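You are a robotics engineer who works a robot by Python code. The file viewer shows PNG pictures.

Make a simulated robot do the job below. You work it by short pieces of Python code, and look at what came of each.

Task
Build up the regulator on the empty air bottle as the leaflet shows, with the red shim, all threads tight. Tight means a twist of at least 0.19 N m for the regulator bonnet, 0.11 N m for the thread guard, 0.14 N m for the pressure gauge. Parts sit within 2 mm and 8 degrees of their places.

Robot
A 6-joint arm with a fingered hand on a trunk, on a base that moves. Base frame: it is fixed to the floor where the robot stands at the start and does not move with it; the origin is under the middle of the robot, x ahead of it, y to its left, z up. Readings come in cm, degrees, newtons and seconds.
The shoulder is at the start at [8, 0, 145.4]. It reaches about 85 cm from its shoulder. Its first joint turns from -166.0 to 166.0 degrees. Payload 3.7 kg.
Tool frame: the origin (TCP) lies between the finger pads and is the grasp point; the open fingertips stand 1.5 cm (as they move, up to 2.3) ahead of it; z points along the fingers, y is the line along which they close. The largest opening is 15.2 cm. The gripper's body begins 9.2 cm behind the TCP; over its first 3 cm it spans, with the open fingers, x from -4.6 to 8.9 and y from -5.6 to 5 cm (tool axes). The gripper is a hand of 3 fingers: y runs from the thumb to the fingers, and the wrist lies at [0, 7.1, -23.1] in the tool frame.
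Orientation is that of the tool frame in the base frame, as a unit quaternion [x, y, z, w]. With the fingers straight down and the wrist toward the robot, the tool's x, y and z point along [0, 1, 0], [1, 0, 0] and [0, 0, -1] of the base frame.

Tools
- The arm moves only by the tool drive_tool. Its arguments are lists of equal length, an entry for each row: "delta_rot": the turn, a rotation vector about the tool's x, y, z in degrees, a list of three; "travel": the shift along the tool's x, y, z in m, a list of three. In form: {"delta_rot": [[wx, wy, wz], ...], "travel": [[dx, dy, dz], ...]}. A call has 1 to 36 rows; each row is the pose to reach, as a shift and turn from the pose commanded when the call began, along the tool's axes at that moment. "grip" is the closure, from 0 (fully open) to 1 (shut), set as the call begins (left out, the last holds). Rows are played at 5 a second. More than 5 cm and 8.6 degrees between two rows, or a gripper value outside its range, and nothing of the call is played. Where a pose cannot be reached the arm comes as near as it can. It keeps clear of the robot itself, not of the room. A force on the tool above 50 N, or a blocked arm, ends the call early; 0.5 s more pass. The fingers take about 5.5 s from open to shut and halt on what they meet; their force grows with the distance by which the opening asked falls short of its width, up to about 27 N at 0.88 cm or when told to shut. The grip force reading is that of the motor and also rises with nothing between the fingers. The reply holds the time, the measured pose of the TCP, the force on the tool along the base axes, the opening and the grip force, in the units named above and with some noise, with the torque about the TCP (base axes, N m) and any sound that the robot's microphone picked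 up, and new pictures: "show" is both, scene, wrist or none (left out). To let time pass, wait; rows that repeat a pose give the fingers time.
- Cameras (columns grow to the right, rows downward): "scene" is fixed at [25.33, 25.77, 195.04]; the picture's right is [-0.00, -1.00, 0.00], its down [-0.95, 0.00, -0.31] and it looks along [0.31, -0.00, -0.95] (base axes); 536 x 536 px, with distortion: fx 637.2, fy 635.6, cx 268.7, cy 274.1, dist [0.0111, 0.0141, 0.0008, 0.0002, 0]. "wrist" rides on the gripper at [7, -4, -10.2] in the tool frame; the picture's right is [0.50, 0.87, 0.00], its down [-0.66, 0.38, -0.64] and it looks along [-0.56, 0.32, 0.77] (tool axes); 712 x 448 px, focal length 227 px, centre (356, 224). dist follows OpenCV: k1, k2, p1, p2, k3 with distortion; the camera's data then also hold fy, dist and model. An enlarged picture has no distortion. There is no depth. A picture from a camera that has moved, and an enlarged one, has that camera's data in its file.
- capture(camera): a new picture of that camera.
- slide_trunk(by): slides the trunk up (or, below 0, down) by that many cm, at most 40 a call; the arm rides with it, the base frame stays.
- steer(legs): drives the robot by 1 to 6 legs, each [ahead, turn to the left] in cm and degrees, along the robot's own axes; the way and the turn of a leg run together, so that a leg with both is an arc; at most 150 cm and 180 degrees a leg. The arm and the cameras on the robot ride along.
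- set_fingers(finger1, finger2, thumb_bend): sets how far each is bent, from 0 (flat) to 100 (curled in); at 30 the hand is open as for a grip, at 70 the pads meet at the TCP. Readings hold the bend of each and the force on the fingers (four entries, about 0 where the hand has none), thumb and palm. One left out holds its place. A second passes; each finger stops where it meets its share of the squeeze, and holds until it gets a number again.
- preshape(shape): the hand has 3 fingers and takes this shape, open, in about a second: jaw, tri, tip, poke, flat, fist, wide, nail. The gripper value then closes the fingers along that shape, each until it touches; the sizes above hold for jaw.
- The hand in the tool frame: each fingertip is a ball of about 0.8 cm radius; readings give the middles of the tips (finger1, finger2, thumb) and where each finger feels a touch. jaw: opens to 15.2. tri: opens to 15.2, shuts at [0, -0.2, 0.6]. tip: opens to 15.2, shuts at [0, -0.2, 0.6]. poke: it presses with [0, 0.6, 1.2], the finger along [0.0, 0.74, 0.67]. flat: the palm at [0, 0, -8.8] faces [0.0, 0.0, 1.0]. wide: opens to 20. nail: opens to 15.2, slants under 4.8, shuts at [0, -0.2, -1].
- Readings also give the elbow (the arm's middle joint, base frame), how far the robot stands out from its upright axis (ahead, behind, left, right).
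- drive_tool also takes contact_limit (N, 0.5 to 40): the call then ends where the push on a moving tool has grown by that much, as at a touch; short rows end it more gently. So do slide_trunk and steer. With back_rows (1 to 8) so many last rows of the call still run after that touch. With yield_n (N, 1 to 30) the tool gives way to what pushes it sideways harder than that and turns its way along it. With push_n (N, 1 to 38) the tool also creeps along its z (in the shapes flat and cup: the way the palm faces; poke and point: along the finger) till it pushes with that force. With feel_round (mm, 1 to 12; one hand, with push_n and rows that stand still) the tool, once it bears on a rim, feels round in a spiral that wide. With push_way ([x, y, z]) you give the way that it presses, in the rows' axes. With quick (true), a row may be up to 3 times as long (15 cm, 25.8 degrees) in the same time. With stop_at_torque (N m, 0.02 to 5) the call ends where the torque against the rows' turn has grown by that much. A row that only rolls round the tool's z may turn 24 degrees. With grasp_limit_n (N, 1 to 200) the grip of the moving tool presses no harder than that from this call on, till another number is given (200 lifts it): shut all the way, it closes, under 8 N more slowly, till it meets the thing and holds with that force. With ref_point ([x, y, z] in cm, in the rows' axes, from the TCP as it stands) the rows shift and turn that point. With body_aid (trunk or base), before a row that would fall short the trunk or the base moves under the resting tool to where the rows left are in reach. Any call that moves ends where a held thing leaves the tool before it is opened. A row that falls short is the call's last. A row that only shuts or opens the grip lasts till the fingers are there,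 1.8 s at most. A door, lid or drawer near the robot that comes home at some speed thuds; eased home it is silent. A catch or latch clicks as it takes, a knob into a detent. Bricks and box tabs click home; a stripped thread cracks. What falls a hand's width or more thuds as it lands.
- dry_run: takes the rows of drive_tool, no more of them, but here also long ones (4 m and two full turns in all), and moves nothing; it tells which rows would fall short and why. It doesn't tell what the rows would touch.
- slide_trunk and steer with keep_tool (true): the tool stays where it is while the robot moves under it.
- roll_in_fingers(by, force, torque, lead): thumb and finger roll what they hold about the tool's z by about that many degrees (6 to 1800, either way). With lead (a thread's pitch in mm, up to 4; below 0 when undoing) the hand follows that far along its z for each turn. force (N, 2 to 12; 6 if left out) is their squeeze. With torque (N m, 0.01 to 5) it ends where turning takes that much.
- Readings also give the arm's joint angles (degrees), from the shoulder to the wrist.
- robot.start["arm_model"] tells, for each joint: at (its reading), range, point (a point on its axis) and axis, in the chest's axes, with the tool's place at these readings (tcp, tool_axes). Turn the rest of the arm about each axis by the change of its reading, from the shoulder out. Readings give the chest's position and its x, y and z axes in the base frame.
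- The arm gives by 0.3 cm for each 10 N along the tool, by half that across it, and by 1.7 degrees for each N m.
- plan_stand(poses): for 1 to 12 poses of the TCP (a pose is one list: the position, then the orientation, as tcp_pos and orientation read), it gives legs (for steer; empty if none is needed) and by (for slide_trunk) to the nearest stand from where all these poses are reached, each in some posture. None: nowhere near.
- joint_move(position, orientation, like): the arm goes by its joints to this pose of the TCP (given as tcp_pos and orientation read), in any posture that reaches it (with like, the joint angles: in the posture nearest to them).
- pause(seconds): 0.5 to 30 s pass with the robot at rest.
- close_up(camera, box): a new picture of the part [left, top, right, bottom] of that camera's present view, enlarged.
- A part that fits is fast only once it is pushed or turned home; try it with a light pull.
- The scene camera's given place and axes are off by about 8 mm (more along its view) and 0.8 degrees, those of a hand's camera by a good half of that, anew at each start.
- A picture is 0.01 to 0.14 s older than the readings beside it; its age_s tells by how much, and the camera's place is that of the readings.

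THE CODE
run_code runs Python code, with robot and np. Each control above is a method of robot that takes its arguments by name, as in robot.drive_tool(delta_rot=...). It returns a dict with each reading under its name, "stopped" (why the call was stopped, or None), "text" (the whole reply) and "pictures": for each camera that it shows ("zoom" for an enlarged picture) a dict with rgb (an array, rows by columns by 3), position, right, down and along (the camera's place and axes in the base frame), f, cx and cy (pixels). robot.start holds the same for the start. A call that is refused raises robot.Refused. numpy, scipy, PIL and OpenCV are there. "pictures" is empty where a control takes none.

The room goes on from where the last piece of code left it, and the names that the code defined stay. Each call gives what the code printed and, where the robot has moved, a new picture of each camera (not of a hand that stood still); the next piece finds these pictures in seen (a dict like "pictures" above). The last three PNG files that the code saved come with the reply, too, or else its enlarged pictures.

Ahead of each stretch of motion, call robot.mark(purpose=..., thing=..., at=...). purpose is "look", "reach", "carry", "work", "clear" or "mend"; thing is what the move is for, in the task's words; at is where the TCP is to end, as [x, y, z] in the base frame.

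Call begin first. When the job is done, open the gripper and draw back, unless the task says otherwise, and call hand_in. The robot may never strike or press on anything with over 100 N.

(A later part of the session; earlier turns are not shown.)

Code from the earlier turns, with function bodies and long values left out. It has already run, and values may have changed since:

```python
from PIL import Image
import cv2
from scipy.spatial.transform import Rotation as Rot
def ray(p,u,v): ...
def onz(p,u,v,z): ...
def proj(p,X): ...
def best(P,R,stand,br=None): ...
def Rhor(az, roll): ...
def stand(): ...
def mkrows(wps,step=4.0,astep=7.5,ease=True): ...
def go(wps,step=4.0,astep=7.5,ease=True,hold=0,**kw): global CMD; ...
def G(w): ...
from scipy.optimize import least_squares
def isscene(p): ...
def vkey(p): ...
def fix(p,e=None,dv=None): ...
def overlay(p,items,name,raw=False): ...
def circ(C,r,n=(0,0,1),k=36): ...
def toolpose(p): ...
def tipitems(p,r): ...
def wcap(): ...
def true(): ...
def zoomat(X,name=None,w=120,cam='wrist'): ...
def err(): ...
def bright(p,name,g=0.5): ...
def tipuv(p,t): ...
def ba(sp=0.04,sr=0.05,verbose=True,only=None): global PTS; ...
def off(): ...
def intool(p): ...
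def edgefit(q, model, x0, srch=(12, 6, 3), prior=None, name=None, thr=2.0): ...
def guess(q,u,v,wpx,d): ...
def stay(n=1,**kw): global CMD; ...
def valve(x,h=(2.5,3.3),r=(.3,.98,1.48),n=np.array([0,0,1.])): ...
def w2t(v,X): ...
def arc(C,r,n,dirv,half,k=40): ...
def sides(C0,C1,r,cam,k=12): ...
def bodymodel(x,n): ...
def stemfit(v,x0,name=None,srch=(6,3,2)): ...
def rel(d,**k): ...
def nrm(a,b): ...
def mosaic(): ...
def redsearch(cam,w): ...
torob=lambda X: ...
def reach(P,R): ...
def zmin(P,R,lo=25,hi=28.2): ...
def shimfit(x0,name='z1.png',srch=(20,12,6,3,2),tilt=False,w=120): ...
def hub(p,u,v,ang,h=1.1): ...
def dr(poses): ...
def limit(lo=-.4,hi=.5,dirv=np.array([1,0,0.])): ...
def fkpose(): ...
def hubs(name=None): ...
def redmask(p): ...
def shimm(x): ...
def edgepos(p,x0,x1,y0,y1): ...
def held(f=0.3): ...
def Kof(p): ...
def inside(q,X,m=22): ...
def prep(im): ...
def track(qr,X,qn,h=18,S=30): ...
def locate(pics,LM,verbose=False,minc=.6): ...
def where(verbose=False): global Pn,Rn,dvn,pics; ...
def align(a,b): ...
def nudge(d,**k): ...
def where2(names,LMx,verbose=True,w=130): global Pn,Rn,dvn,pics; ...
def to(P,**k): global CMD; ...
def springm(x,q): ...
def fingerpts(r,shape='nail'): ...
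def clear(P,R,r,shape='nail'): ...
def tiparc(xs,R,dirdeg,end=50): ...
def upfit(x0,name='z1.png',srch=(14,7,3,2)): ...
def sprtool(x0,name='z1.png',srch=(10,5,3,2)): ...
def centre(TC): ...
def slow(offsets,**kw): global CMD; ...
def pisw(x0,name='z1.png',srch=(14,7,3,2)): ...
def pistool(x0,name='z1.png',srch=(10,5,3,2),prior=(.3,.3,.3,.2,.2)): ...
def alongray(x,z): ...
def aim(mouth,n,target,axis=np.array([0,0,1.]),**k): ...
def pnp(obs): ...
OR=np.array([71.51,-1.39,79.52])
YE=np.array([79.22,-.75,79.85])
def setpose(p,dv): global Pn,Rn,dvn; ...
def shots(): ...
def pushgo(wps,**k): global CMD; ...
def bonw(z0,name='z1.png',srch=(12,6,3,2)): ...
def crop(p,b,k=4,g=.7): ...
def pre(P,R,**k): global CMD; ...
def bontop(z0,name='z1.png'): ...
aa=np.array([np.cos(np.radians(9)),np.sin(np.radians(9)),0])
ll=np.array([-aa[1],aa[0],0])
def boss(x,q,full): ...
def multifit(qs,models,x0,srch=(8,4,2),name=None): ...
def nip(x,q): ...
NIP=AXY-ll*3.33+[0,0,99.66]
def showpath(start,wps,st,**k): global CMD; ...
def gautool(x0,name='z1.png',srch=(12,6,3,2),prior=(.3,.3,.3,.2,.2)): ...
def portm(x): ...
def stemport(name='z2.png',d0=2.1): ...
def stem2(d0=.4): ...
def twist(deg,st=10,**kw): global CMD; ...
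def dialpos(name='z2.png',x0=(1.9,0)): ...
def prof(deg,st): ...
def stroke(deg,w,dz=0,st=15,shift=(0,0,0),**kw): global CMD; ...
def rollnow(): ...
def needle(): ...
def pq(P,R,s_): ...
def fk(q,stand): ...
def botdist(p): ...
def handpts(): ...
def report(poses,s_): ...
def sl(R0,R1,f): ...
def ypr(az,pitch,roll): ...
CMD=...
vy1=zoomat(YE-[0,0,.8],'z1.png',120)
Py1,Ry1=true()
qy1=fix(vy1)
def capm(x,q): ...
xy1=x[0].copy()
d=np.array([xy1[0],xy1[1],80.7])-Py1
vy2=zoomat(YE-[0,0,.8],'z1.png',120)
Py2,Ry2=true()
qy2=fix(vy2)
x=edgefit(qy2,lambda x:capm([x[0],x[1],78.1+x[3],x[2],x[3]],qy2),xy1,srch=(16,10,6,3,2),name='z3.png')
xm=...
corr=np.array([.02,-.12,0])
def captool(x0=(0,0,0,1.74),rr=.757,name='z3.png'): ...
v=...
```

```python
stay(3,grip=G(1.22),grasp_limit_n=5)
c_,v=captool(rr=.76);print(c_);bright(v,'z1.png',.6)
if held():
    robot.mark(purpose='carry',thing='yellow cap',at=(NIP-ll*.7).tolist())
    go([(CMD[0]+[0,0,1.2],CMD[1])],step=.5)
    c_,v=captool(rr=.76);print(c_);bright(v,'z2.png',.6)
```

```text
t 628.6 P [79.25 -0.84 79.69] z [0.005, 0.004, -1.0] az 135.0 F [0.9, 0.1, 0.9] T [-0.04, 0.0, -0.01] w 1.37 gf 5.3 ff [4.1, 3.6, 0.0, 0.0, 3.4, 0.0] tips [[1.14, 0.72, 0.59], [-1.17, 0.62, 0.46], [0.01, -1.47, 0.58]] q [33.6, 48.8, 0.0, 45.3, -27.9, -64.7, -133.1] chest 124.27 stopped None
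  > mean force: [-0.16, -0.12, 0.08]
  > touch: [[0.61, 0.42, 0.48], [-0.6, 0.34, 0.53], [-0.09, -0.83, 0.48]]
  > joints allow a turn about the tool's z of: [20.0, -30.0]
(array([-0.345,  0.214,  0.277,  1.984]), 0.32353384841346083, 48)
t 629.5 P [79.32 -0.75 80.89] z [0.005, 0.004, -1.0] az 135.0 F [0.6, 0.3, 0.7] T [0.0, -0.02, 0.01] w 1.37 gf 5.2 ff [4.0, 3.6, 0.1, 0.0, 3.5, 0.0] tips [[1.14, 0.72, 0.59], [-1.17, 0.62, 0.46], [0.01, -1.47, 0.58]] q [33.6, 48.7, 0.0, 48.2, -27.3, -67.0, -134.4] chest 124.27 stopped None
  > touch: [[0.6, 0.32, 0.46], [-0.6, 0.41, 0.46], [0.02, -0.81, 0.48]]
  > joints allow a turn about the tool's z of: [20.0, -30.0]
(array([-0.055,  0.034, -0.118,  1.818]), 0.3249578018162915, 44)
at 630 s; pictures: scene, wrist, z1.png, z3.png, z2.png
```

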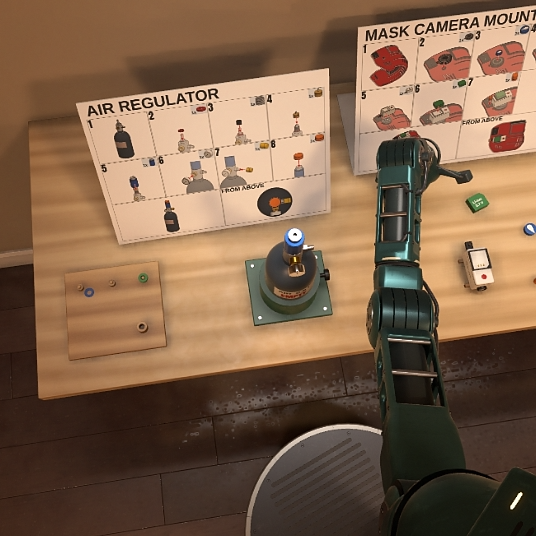

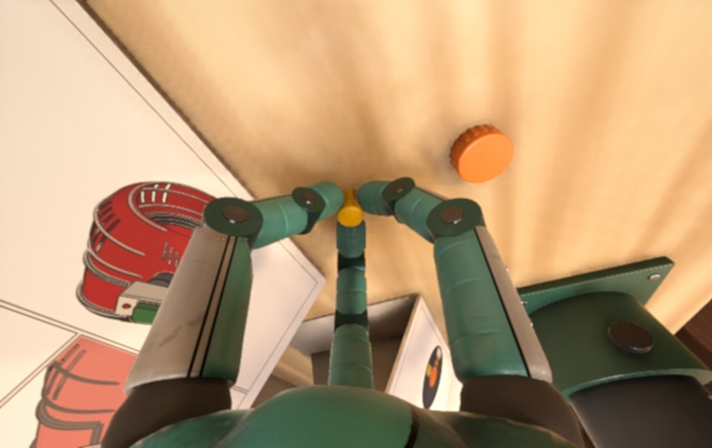

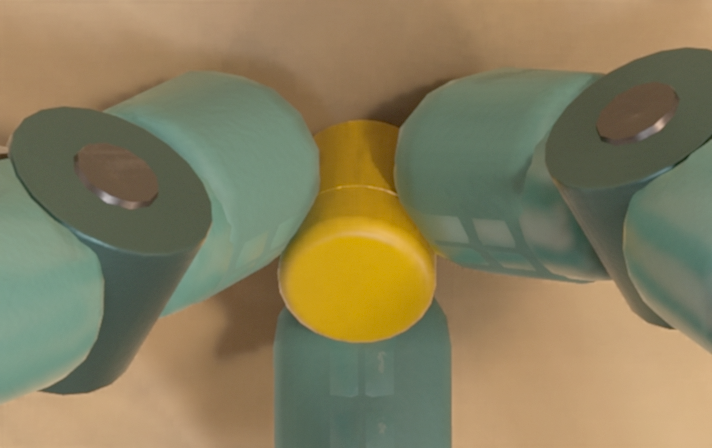

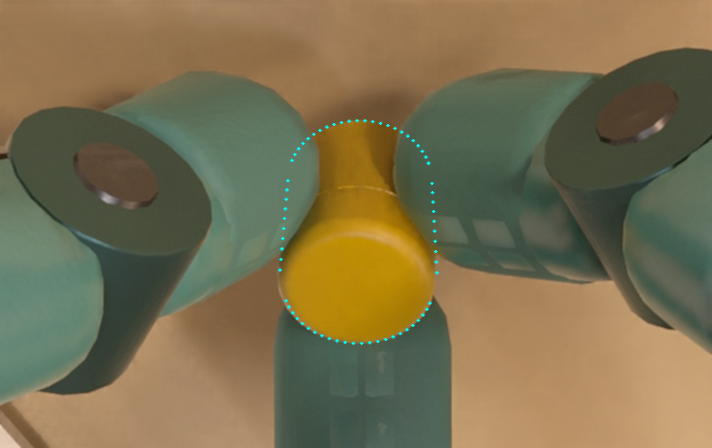

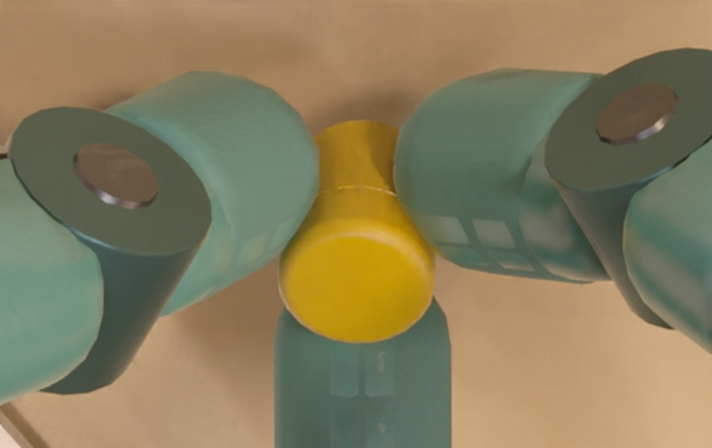

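```python
st=stand();P,R=CMD;R2=Rhor(99,300);Pq=NIP-ll*3.0
wps=[(P+[0,0,3.5],sl(R,R2,.03)),(np.array([73,2,92]),sl(R,R2,.35)),(np.array([64,8.5,98.5]),sl(R,R2,.8)),(Pq-ll*2,R2),(Pq,R2)]
ps=mkrows(wps,step=3,astep=6.5);report(ps,st);print(dr(ps))
print([np.round(a) for a in fk(best(Pq,R2,st,(1,1))[1],st)[2:]])
```

```text
[79.3 -0.4 82.4] 36 [34, 49, 51, -26, -70, -136] clear 13.3 low 80.7
[79.  -0.3 84.9] 32 [35, 49, 57, -21, -75, -140] clear 14.8 low 83.1
[77.7  0.2 86.4] 28 [37, 47, 66, -13, -81, -143] clear 15.7 low 84.5
[76.3  0.7 88. ] 27 [40, 45, 72, -6, -86, -145] clear 15.0 low 86.0
[75.   1.2 89.6] 24 [42, 44, 76, 1, -90, -146] clear 14.1 low 87.4
[73.7  1.7 91.2] 20 [45, 44, 80, 8, -95, -145] clear 13.5 low 88.9
[72.3  2.5 92.5] 17 [47, 43, 83, 15, -98, -144] clear 13.0 low 90.1
[71.   3.5 93.5] 15 [49, 41, 85, 22, -100, -143] clear 12.1 low 91.0
[69.6  4.4 94.4] 13 [51, 40, 87, 29, -101, -141] clear 11.3 low 91.9
[68.3  5.4 95.4] 12 [53, 39, 88, 36, -102, -139] clear 10.3 low 92.2
[67.   6.4 96.4] 12 [54, 37, 89, 42, -103, -137] clear 9.2 low 91.8
[65.6  7.3 97.3] 11 [56, 35, 90, 49, -103, -135] clear 8.3 low 91.4
[64.3  8.3 98.3] 12 [57, 33, 91, 55, -103, -133] clear 7.1 low 91.0
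[63.3  9.6 98.8] 13 [57, 31, 91, 61, -101, -132] clear 5.8 low 90.3
[62.5 11.1 99.2] 15 [56, 29, 91, 66, -99, -131] clear 4.5 low 89.5
[61.7 12.6 99.6] 18 [55, 26, 90, 71, -97, -131] clear 3.3 low 88.8
[61.3 14.  99.7] 19 [54, 25, 91, 72, -95, -130] clear 2.2 low 88.6
[61.2 14.8 99.7] 20 [53, 24, 93, 71, -95, -129] clear 1.7 low 88.6
every row is in reach
[array([ 59.,  -9., 103.]), array([36.,  1., 95.])]
at 630 s; pictures: scene, wrist
```

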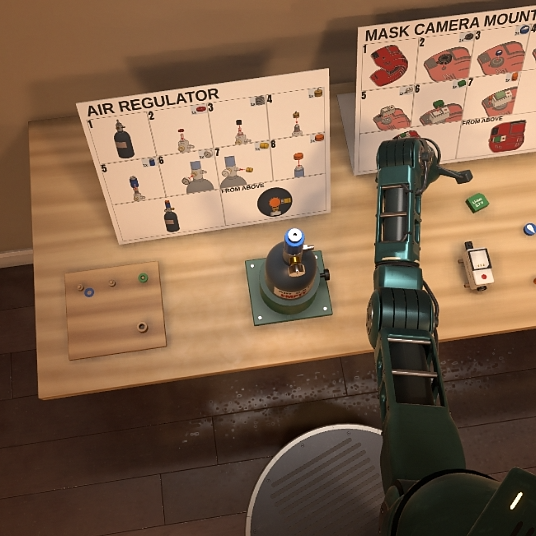

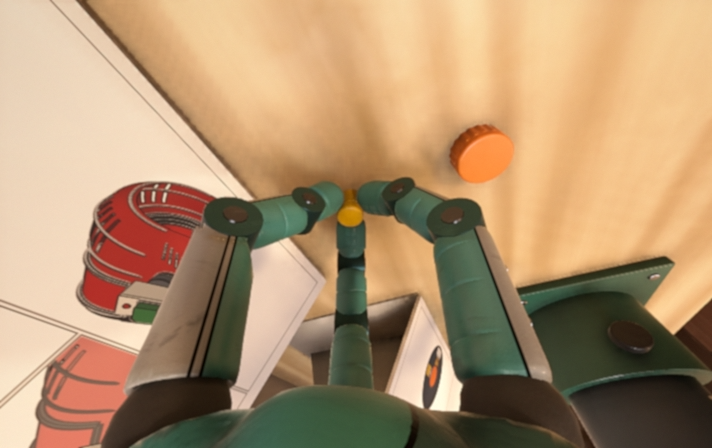

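```python
sN0=zoomat(NIP-ll*.5,None,60,'scene')
r=go(wps,step=3,astep=6.5);err()
s=zoomat(NIP-ll*.5,None,60,'scene');bright(s,'z1.png',.7)
v=zoomat(NIP,None,120);bright(v,'z2.png',.6)
v2=zoomat(NIP,None,240);bright(v2,'z3.png',.6);
```

```text
t 633.6 P [61.15 14.36 99.65] z [-0.158, 0.987, 0.005] az 189.2 F [-0.6, -0.4, -0.8] T [0.01, 0.01, 0.03] w 1.36 gf 5.4 ff [4.6, 4.0, 0.0, 0.0, 2.9, 0.0] tips [[1.1, 0.61, 0.52], [-1.17, 0.62, 0.46], [0.06, -1.34, 0.63]] q [53.6, 24.2, 0.0, 92.1, 71.9, -95.1, -129.9] chest 124.27 stopped None
  > touch: [[0.56, 0.4, 0.36], [-0.64, 0.4, 0.51], [-0.06, -0.77, 0.5]]
  > joints allow a turn about the tool's z of: [30.0, -40.0]
true [61.081 14.309 99.667] z [-0.1568, 0.9876, 0.0053] ('minus cmd', array([-0.098, -0.524,  0.007]), array([0.31 , 0.001, 0.021]))
at 634 s; pictures: scene, wrist, z1.png, z2.png, z3.png
```

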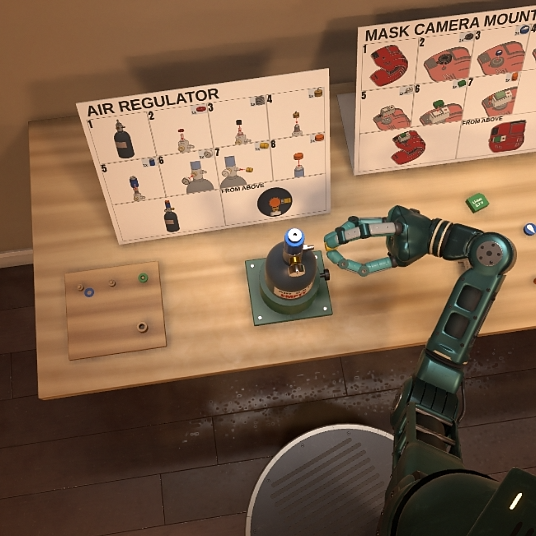

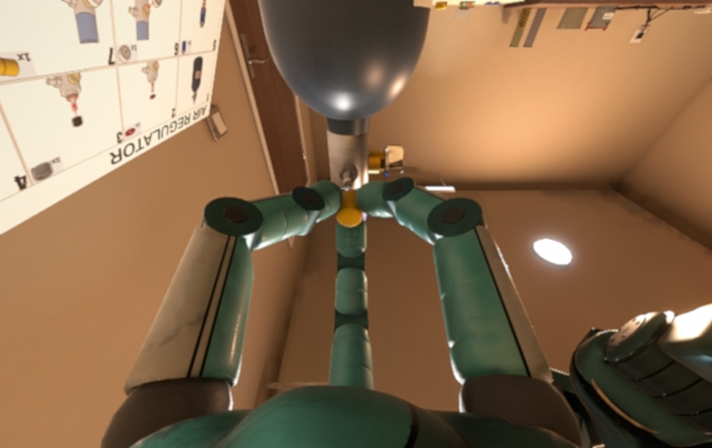

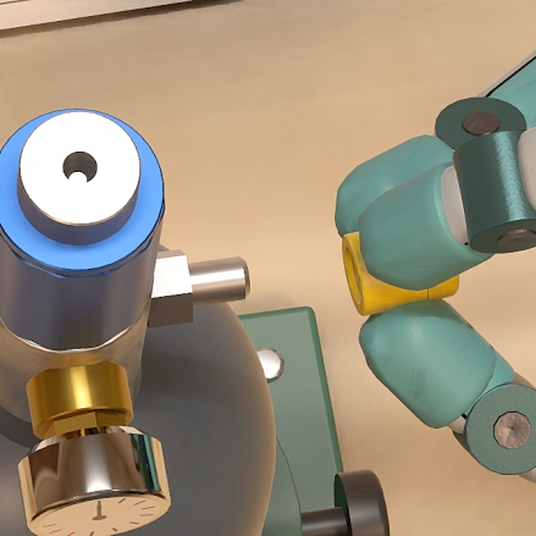

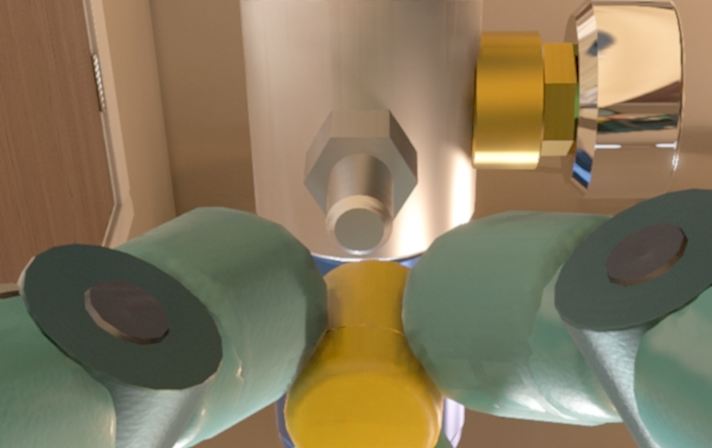

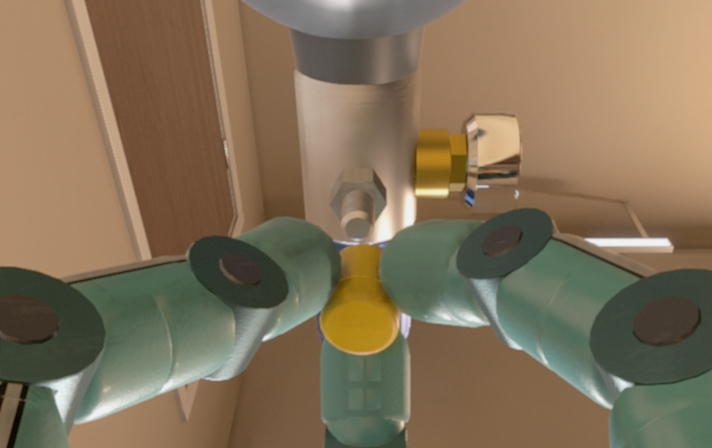

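```python
up=np.array([0,0,1.])
def nipscene():
    q=fix(sN0)
    def m(x):
        c=NIP+aa*x[0]+ll*x[1];return sides(c+ll*.15,c+ll*.9,x[2],q['position'],14)+[arc(c,x[2]-.1,ll,q['position']-c,50,12)]
    return edgefit(q,m,[0,0,.4],srch=(8,4,2),name='z1.png')
nS=nipscene();print(nS);NIPs=NIP+aa*nS[0][0]+ll*nS[0][1]
def capscene(x0,dz=0,name='z2.png'):
    q=fix(zoomat(NIP-ll*.5,None,60,'scene'))
    def m(x):
        c=NIPs+aa*x[0]-ll*x[1]+up*dz;return [circ(c,.74,ll,50),sides(c-ll*.1,c-ll*1.1,.75,q['position'],12)[0 if sides(c,c-ll,.75,q['position'],2)[0][0]@aa<c@aa else 1]]
    return edgefit(q,m,x0,srch=(6,3,2),name=name)
print(capscene([-.15,1.9]))
def capnipw(gap,x0,name='z3.png'):
    P,R=true();v=zoomat(P+R@[0,0,1.6],None,120);q=intool(v);a0=R.T@aa;u0=R.T@up;l0=R.T@ll
    def cm(x):
        c=np.array([x[0],x[1],-.17]);n=nrm(x[2],x[3]);d=q['position']-c
        return [arc(c-n*.05,.755-.04,n,-d,80,30),arc(c-n*1.765,.755,n,d,30,24)]
    cx=edgefit(q,cm,[-.02,0,0,0],srch=(10,6,3,2),prior=np.array([.1,.1,.02,.02]),name='z1.png')[0];M=np.array([cx[0],cx[1],-.17])-nrm(*cx[2:])*1.765
    def nm(x):
        c=M+l0*gap+a0*x[0]+u0*x[1];return sides(c+l0*.15,c+l0*.85,x[2],q['position'],12)+[circ(c,x[3],l0,24),circ(c+l0*.1,x[2],l0,24)]
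    return cx,M,edgefit(q,nm,x0,srch=(10,5,3,2),name=name)
print(capnipw(1.9,[0,0,.4,.3]))
```

```text
(array([-0.002, -0.007,  0.381]), 0.08317675509314554, 40)
(array([-0.155,  1.87 ]), 1.0810567103601167, 62)
(array([-0.089, -0.046, -0.084, -0.05 ]), array([0.059, 0.042, 1.587]), (array([0.149, 0.027, 0.381, 0.315]), 0.8515404598705862, 64))
at 634 s; pictures: z2.png, z1.png, z3.png
```

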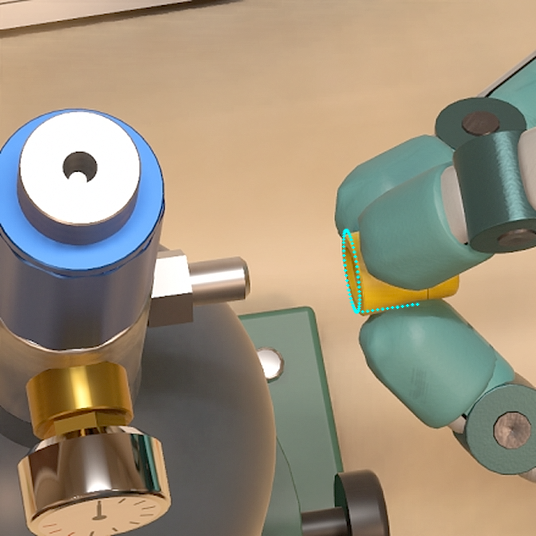

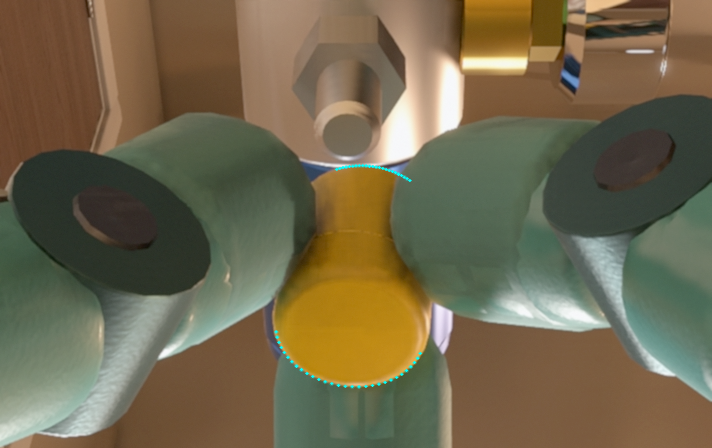

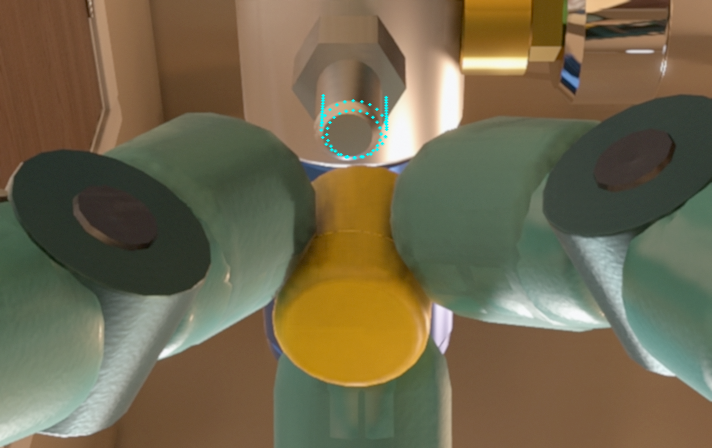

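```python
P,R=true()
sC=zoomat(NIP-ll*1.5,None,36,'scene');bright(sC,'z1.png',.8)
vC=zoomat(P+R@[0,0,1.5],None,112);im=bright(vC,'z2.png',.6)['rgb'];Image.fromarray(cv2.resize(im[:,200:510],None,fx=2,fy=2,interpolation=cv2.INTER_CUBIC)).save('z2.png')
```

```text
at 634 s; pictures: z1.png, z2.png
```

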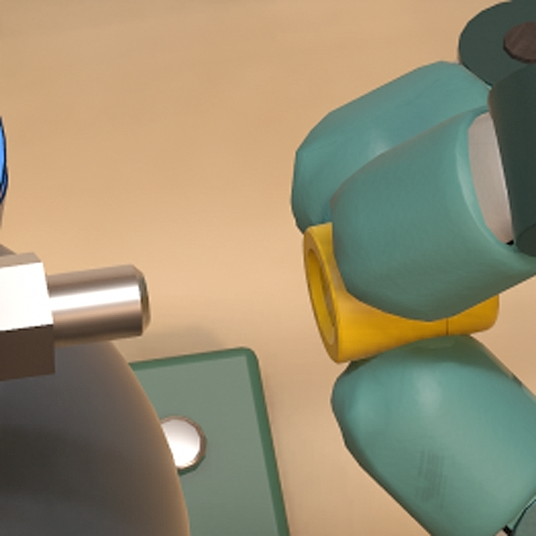

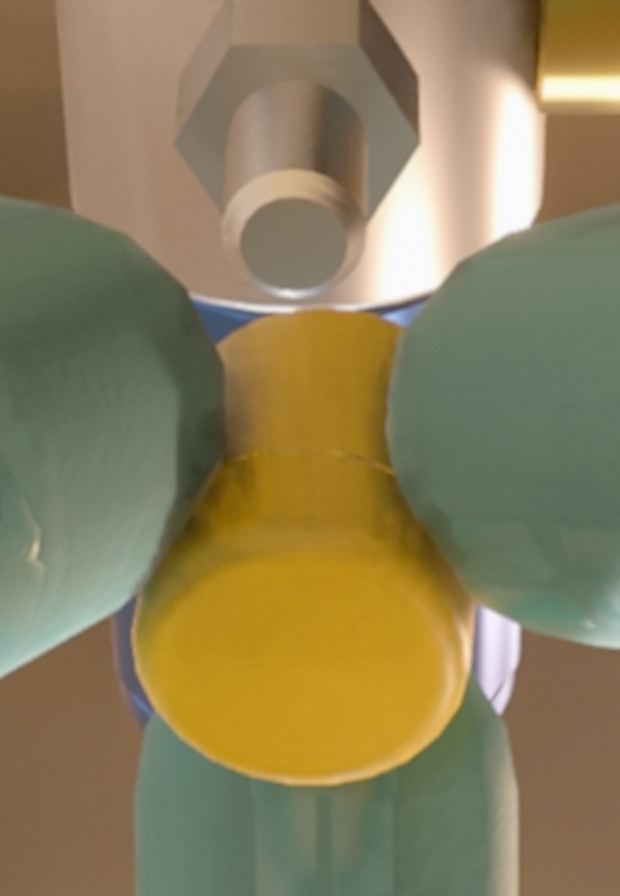

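```python
q=intool(vC);a0=R.T@aa;u0=R.T@up;l0=R.T@ll
T=lambda L:np.array(L,float)/2+[200-.25,-.25]
pm=T([(222,345),(240,330),(265,317),(295,311),(325,309),(355,311),(385,319),(403,327)])
pt=T([(134,640),(138,675),(150,710),(180,745),(220,770),(270,784),(310,786),(360,779),(410,757),(445,722),(468,675),(474,630)])
def dist(pts,c3): 
    uv=proj(q,c3);return np.sqrt(((pts[:,None]-uv[None])**2).sum(-1)).min(1)
def res(x):
    c=np.array([x[0],x[1],-.17]);n=nrm(x[2],x[3]);return np.r_[dist(pt,circ(c-n*.05,x[4]-.04,n,2000)),dist(pm,circ(c-n*1.765,x[4],n,2000))]
so=least_squares(res,[-.08,-.04,-.05,-.05,.755],diff_step=1e-2);cx=so.x;ncap=-nrm(*cx[2:4]);M=np.array([cx[0],cx[1],-.17])+ncap*1.765
print(cx,np.abs(so.fun).mean(),'M',M,'axis aa,up',np.degrees([ncap@a0,ncap@u0]))
o,d=ray(q,*T([(293.5,244)])[0])
for gap in (1.8,1.87,1.95):
    N=o+d*((M+l0*gap-o)@l0)/(d@l0);print(gap,(N-M)@a0,(N-M)@u0)
qs=fix(sC)
for dz in (0,-.1,.1):
    Ms=onz(qs,323,295.5,NIPs[2]-dz);print(dz,(NIPs-Ms)@aa,(NIPs-Ms)@ll)
```

```text
[ 0.024 -0.092  0.037 -0.095  0.797] 1.008892792328562 M [-0.041  0.074  1.586] axis aa,up [-3.646  4.832]
1.8 0.1962368851737392 -0.11797082741561037
1.87 0.19832778250821193 -0.07622791278734133
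1.95 0.20071737946189475 -0.028521724640748827
0 0.25992542770822014 1.915719409322834
-0.1 0.29505408253843024 1.9003972603491812
0.1 0.22479677287801025 1.9310415582964886
at 634 s; pictures: none, as the robot has not moved
```

```python
dR=Rot.from_rotvec(np.radians(-4)*up-np.radians(1.5)*aa).as_matrix();print((dR@ll))
Mw=CMD[0]+CMD[1]@M+aa*.22+ll*1.5-up*.03
Rn_=dR@CMD[1]
go([(Mw-Rn_@M,Rn_)],step=.4,astep=1.5,contact_limit=2);err()
def capviews():
    global sC,vC
    P,R=true()
    sC=zoomat(NIP-ll*.5,None,36,'scene');bright(sC,'z1.png',.8)
    vC=zoomat(P+R@[0,0,1.5],None,112);im=bright(vC,'z2.png',.6)['rgb'];Image.fromarray(cv2.resize(im[:,200:510],None,fx=2,fy=2,interpolation=cv2.INTER_CUBIC)).save('z2.png')
capviews()
```

```text
[-0.087  0.996 -0.026]
t 635.1 P [60.9  16.02 99.61] z [-0.092, 0.996, -0.016] az 184.8 F [-0.5, 0.0, -0.2] T [0.02, 0.0, 0.01] w 1.36 gf 5.1 ff [4.5, 4.0, 0.1, 0.1, 2.9, 0.0] tips [[1.1, 0.61, 0.52], [-1.17, 0.62, 0.46], [0.06, -1.34, 0.63]] q [52.1, 20.9, 0.0, 99.2, 68.6, -92.4, -125.6] chest 124.27 stopped None
  > touch: [[0.57, 0.43, 0.52], [-0.55, 0.38, 0.51], [0.06, -0.86, 0.56]]
  > joints allow a turn about the tool's z of: [40.0, -40.0]
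true [60.926 16.03  99.776] z [-0.0922, 0.9956, -0.0181] ('minus cmd', array([-0.126, -0.301,  0.105]), array([0.447, 0.168, 0.29 ]))
at 635 s; pictures: scene, wrist, z1.png, z2.png
```

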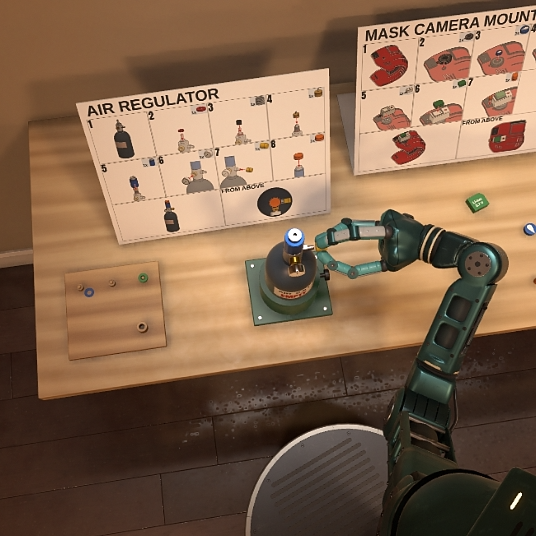

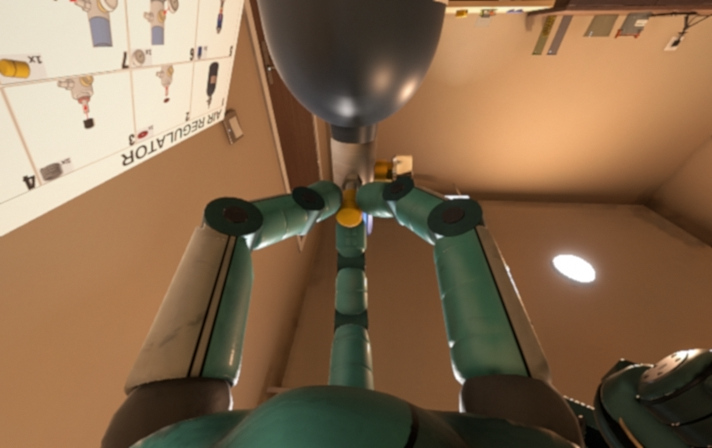

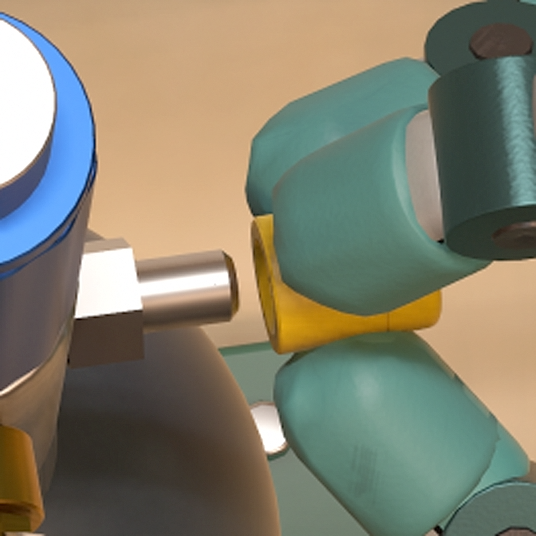

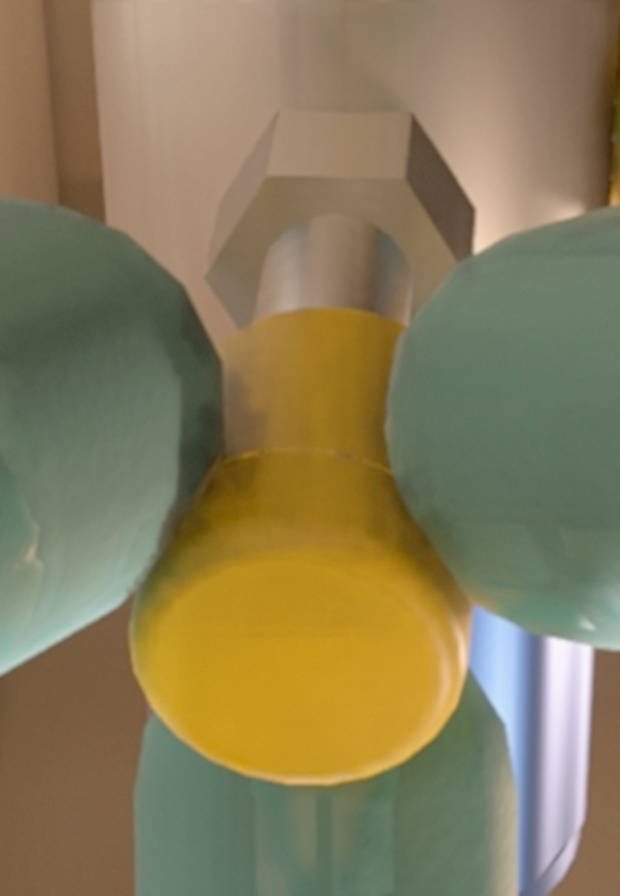

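```python
P,R=true();q=intool(vC);a0=R.T@aa;u0=R.T@up;l0=R.T@ll;qs=fix(sC)
# lowest point of cap mouth rim and of nipple root
o,d=ray(q,*T([(322,308)])[0]);Mb=o+d*(1.59-o[2])/d[2];print(Mb+u0*.745)
for dz in (0,.1,-.1):
    Ms=onz(qs,267,284.5,NIPs[2]-dz);gap=(NIPs-Ms)@ll
    root=onz(qs,142,297.5,NIPs[2]);Lr=1.03
    o,d=ray(q,*T([(337,212)])[0]);Nb=o+d*((Mb+l0*(gap+Lr)-o)@l0)/(d@l0)
    print(dz,'scene aa',(NIPs-Ms)@aa,'gap',gap,'root',(root-NIPs)@ll,'wrist aa',(Nb-Mb)@a0,'up',(Nb-Mb)@u0+.385-.745)
```

```text
[0.033 0.015 1.577]
0 scene aa 0.07694072884852769 gap 0.35951725315149813 root 0.9981159744719188 wrist aa 0.030026206522724082 up -0.10326030100657013
0.1 scene aa 0.041620632291211615 gap 0.3732112767662251 root 0.9981159744719188 wrist aa 0.031103874136293848 up -0.0956921593033232
-0.1 scene aa 0.11226082540584321 gap 0.3458232295367676 root 0.9981159744719188 wrist aa 0.028948538909154095 up -0.11082844270981895
at 635 s; pictures: none, as the robot has not moved
```

```python
Pn=true()[0];Pc0=Pn.copy();corr=aa*.03-up*.05
r=slow([corr+ll*d for d in (.15,.3,.4,.5,.6,.7,.8,.9,1.0,1.1,1.2)],contact_limit=2.5)
print((true()[0]-Pc0)@ll);capviews()
```

```text
t 637.8 P [60.81 17.09 99.66] z [-0.084, 0.996, -0.021] az 184.1 F [-0.1, 0.0, 0.1] T [0.02, 0.0, 0.02] w 1.41 gf 5.1 ff [4.5, 3.8, 0.0, 0.0, 3.2, 0.1] tips [[1.1, 0.72, 0.47], [-1.17, 0.62, 0.46], [0.06, -1.44, 0.5]] q [50.7, 19.9, 0.0, 100.6, 67.7, -91.0, -124.5] chest 124.27 stopped None
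  > touch: [[0.58, 0.42, 0.51], [-0.63, 0.39, 0.57], [0.05, -0.84, 0.47]]
  > joints allow a turn about the tool's z of: [40.0, -40.0]
1.0509099558936275
at 638 s; pictures: scene, wrist, z1.png, z2.png
```

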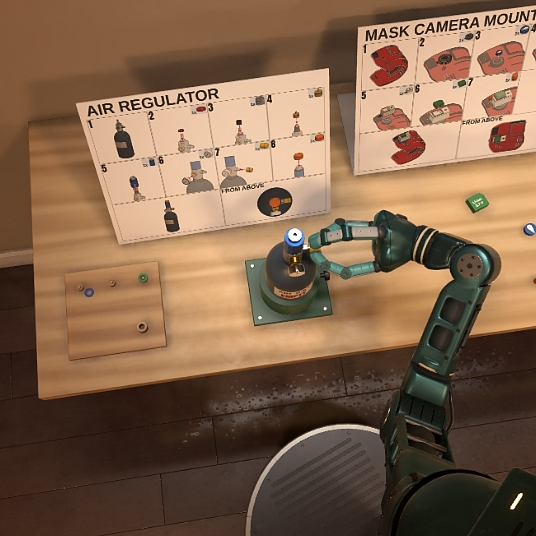

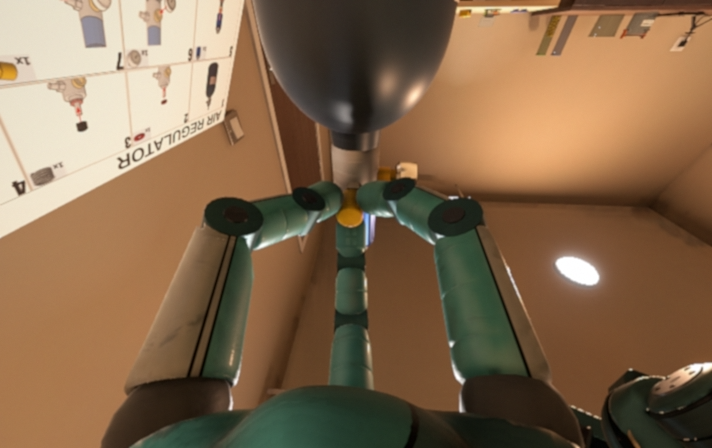

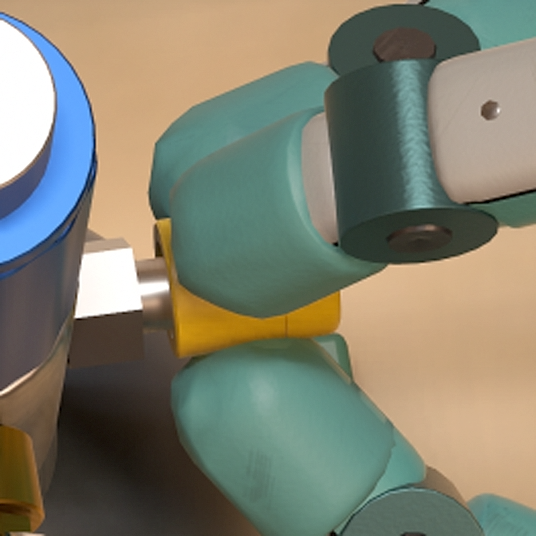

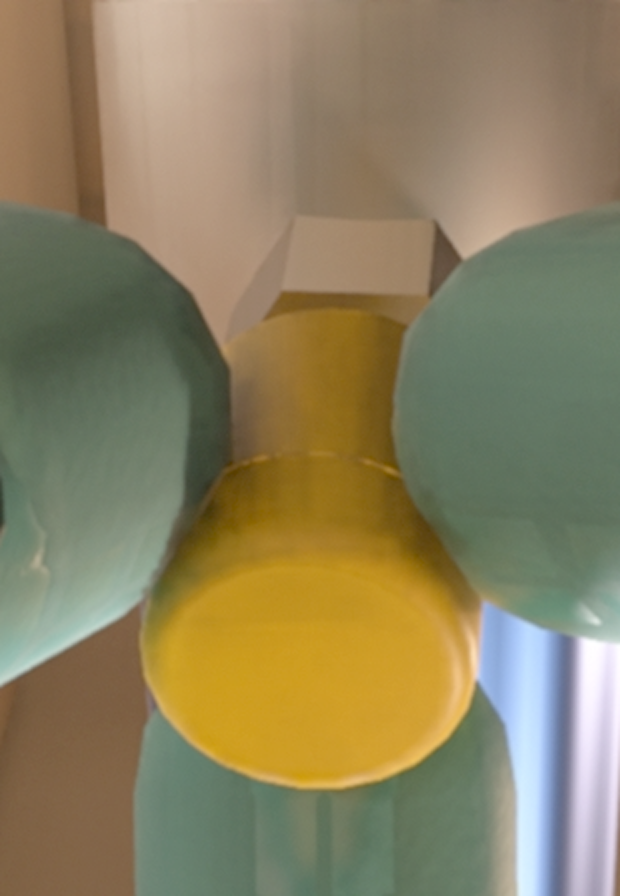

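```python
robot.mark(purpose='work',thing='yellow cap',at=(NIP-ll*.55).tolist())
Pn=true()[0]
r=slow([-aa*.02*min(1,d*10)+ll*d for d in (0,.08,.16,.24,.32,.4,.48,.56,.64,.72)],contact_limit=10,grip=G(.7),grasp_limit_n=16)
print((true()[0]-Pc0)@ll);capviews()
```

```text
t 640.3 P [60.83 17.43 99.6 ] z [-0.081, 0.997, -0.019] az 184.0 F [0.0, -7.3, -0.5] T [-0.01, 0.01, 0.01] w 1.44 gf 16.0 ff [16.1, 14.4, 0.0, 0.1, 12.6, 0.0] tips [[1.16, 0.63, 0.5], [-1.06, 0.58, 0.4], [0.02, -1.31, 0.53]] q [50.0, 19.5, 0.0, 101.4, 67.3, -90.5, -124.0] chest 124.16 stopped None
  > touch: [[0.57, 0.39, 0.48], [-0.62, 0.38, 0.4], [0.04, -0.61, 0.34]]
  > joints allow a turn about the tool's z of: [40.0, -40.0]
1.4497258998460683
at 640 s; pictures: scene, wrist, z1.png, z2.png
```

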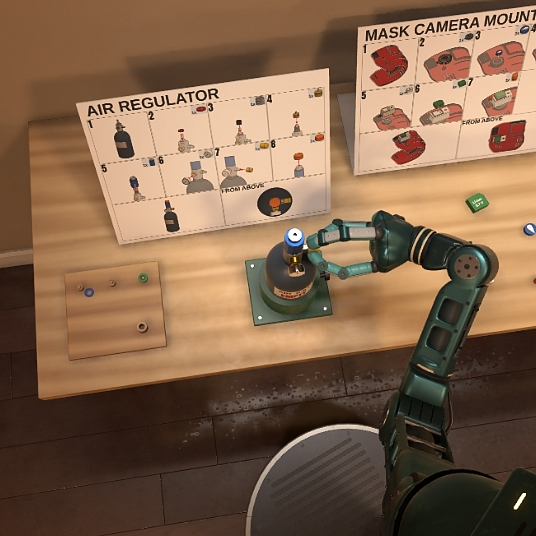

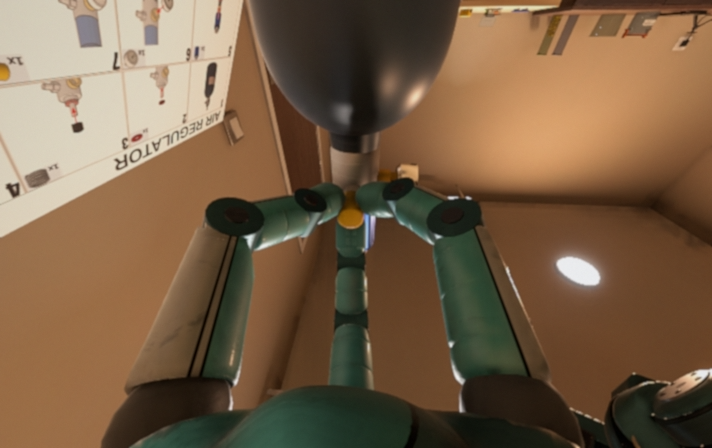

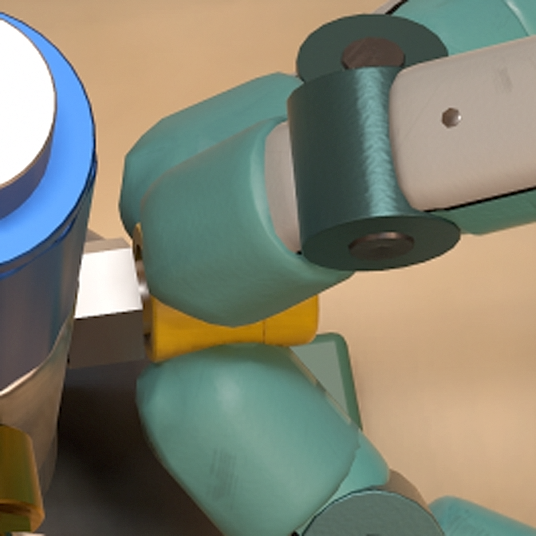

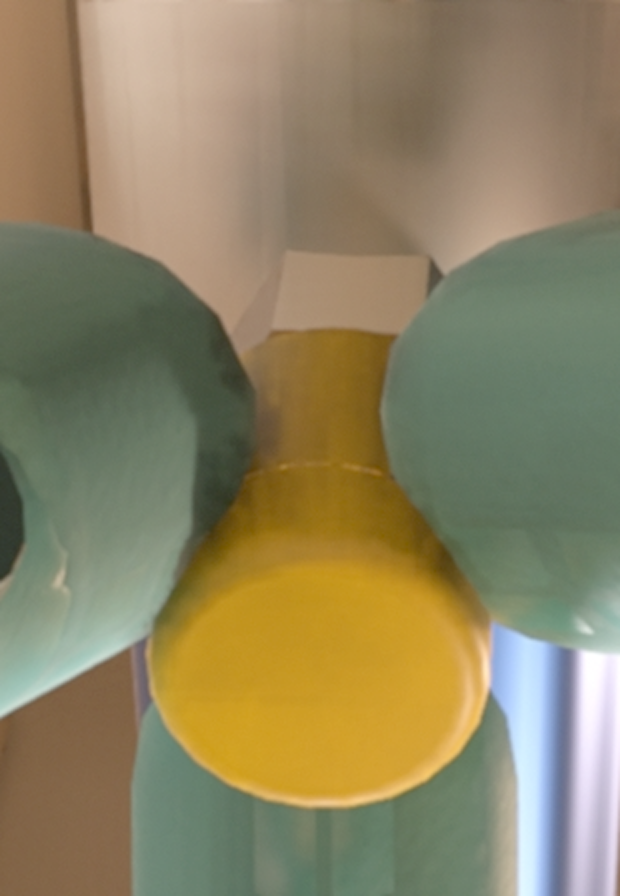

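```python
Pn=true()[0]
r=slow([ll*d for d in (.08,.16,.24,.3,.3)],contact_limit=9)
sA=zoomat(NIP-ll*.5,None,36,'scene');bright(sA,'z3.png',.8)
F=-np.array(r['force'])@ll;print(F,(true()[0]-Pc0)@ll)
back=F*.036+.1
Pn=true()[0]
r=slow([-ll*back*f for f in (.4,.7,.85,1,1,1)])
print((true()[0]-Pc0)@ll);capviews()
```

```text
t 641.5 P [60.77 17.67 99.63] z [-0.081, 0.997, -0.019] az 184.0 F [2.2, -8.2, -0.1] T [0.05, 0.02, 0.05] w 1.44 gf 15.4 ff [16.2, 14.7, 0.0, 0.1, 13.2, 0.1] tips [[1.16, 0.63, 0.5], [-1.06, 0.58, 0.4], [0.02, -1.31, 0.53]] q [49.9, 19.3, 0.0, 101.7, 67.2, -90.4, -123.9] chest 124.16 stopped None
  > touch: [[0.68, 0.34, 0.54], [-0.61, 0.39, 0.39], [0.11, -0.63, 0.4]]
  > joints allow a turn about the tool's z of: [40.0, -40.0]
  > heard: snap
8.443200215968638 1.6108139181439618
t 642.8 P [60.78 17.63 99.63] z [-0.084, 0.996, -0.019] az 184.2 F [0.2, -3.6, -0.9] T [-0.04, 0.0, 0.06] w 1.44 gf 15.7 ff [15.9, 14.6, 0.1, 0.0, 12.9, 0.1] tips [[1.16, 0.63, 0.5], [-1.06, 0.58, 0.4], [0.02, -1.31, 0.53]] q [50.0, 19.5, 0.0, 101.3, 67.4, -90.6, -124.1] chest 124.11 stopped None
  > mean force: [-0.35, -3.98, 0.06]
  > touch: [[0.62, 0.4, 0.49], [-0.63, 0.47, 0.4], [0.13, -0.77, 0.39]]
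  > joints allow a turn about the tool's z of: [40.0, -40.0]
1.52234298733819
at 643 s; pictures: scene, wrist, z3.png, z1.png, z2.png
```

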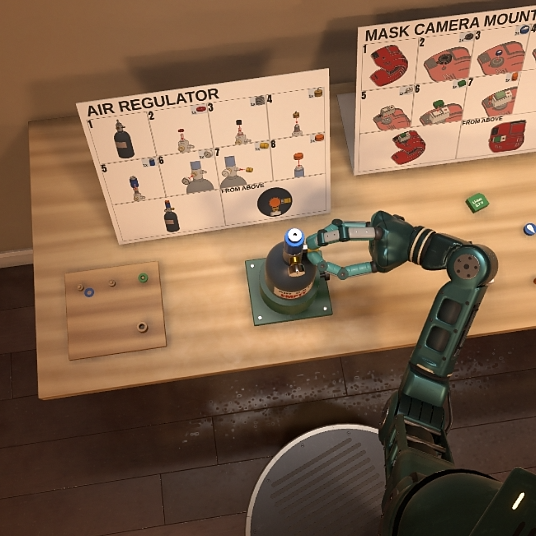

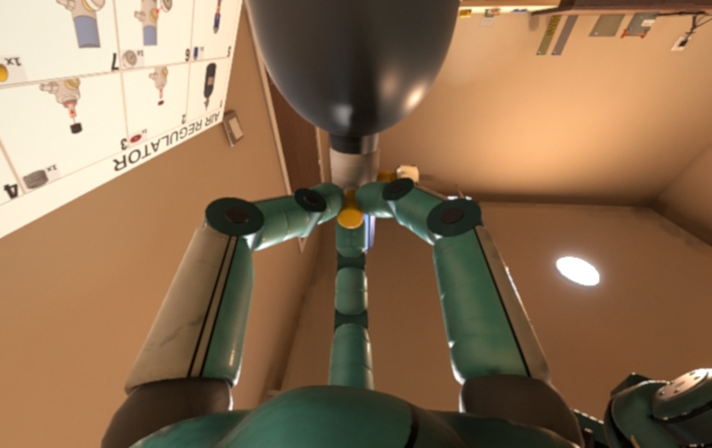

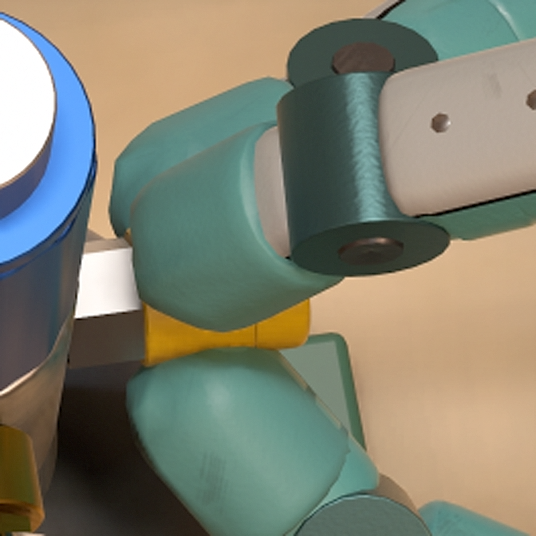

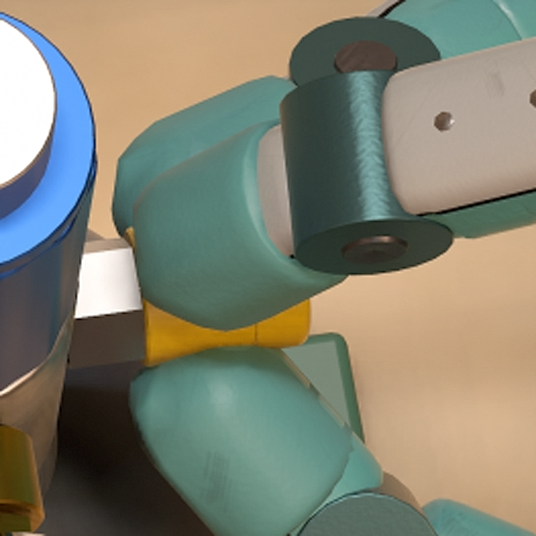

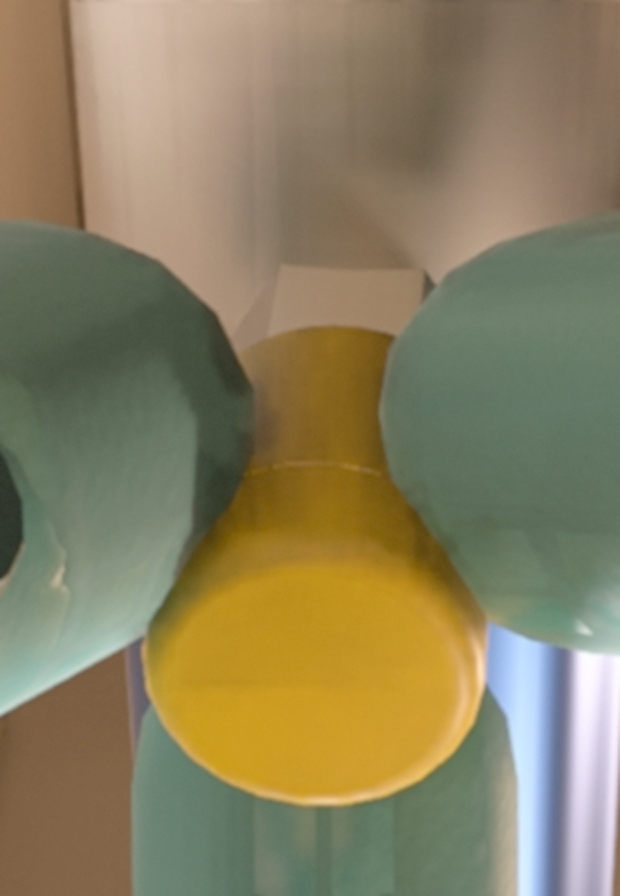

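```python
Pn=true()[0]
r=slow([-ll*d for d in (.1,.2,.27,.27,.27)])
print((true()[0]-Pc0)@ll);sA=zoomat(NIP-ll*.5,None,36,'scene');bright(sA,'z3.png',.8);
```

```text
t 643.9 P [60.77 17.57 99.64] z [-0.084, 0.996, -0.019] az 184.2 F [-0.5, -1.5, -1.7] T [-0.01, 0.02, 0.02] w 1.44 gf 16.1 ff [16.1, 13.9, 0.0, 0.1, 12.9, 0.0] tips [[1.16, 0.63, 0.5], [-1.06, 0.58, 0.4], [0.02, -1.31, 0.53]] q [50.2, 19.6, 0.0, 101.2, 67.5, -90.7, -124.2] chest 124.17 stopped None
  > mean force: [-0.49, 0.15, -1.37]
  > touch: [[0.62, 0.4, 0.45], [-0.62, 0.47, 0.39], [0.08, -0.76, 0.43]]
  > joints allow a turn about the tool's z of: [40.0, -40.0]
1.4977777701478565
at 644 s; pictures: scene, wrist, z3.png
```

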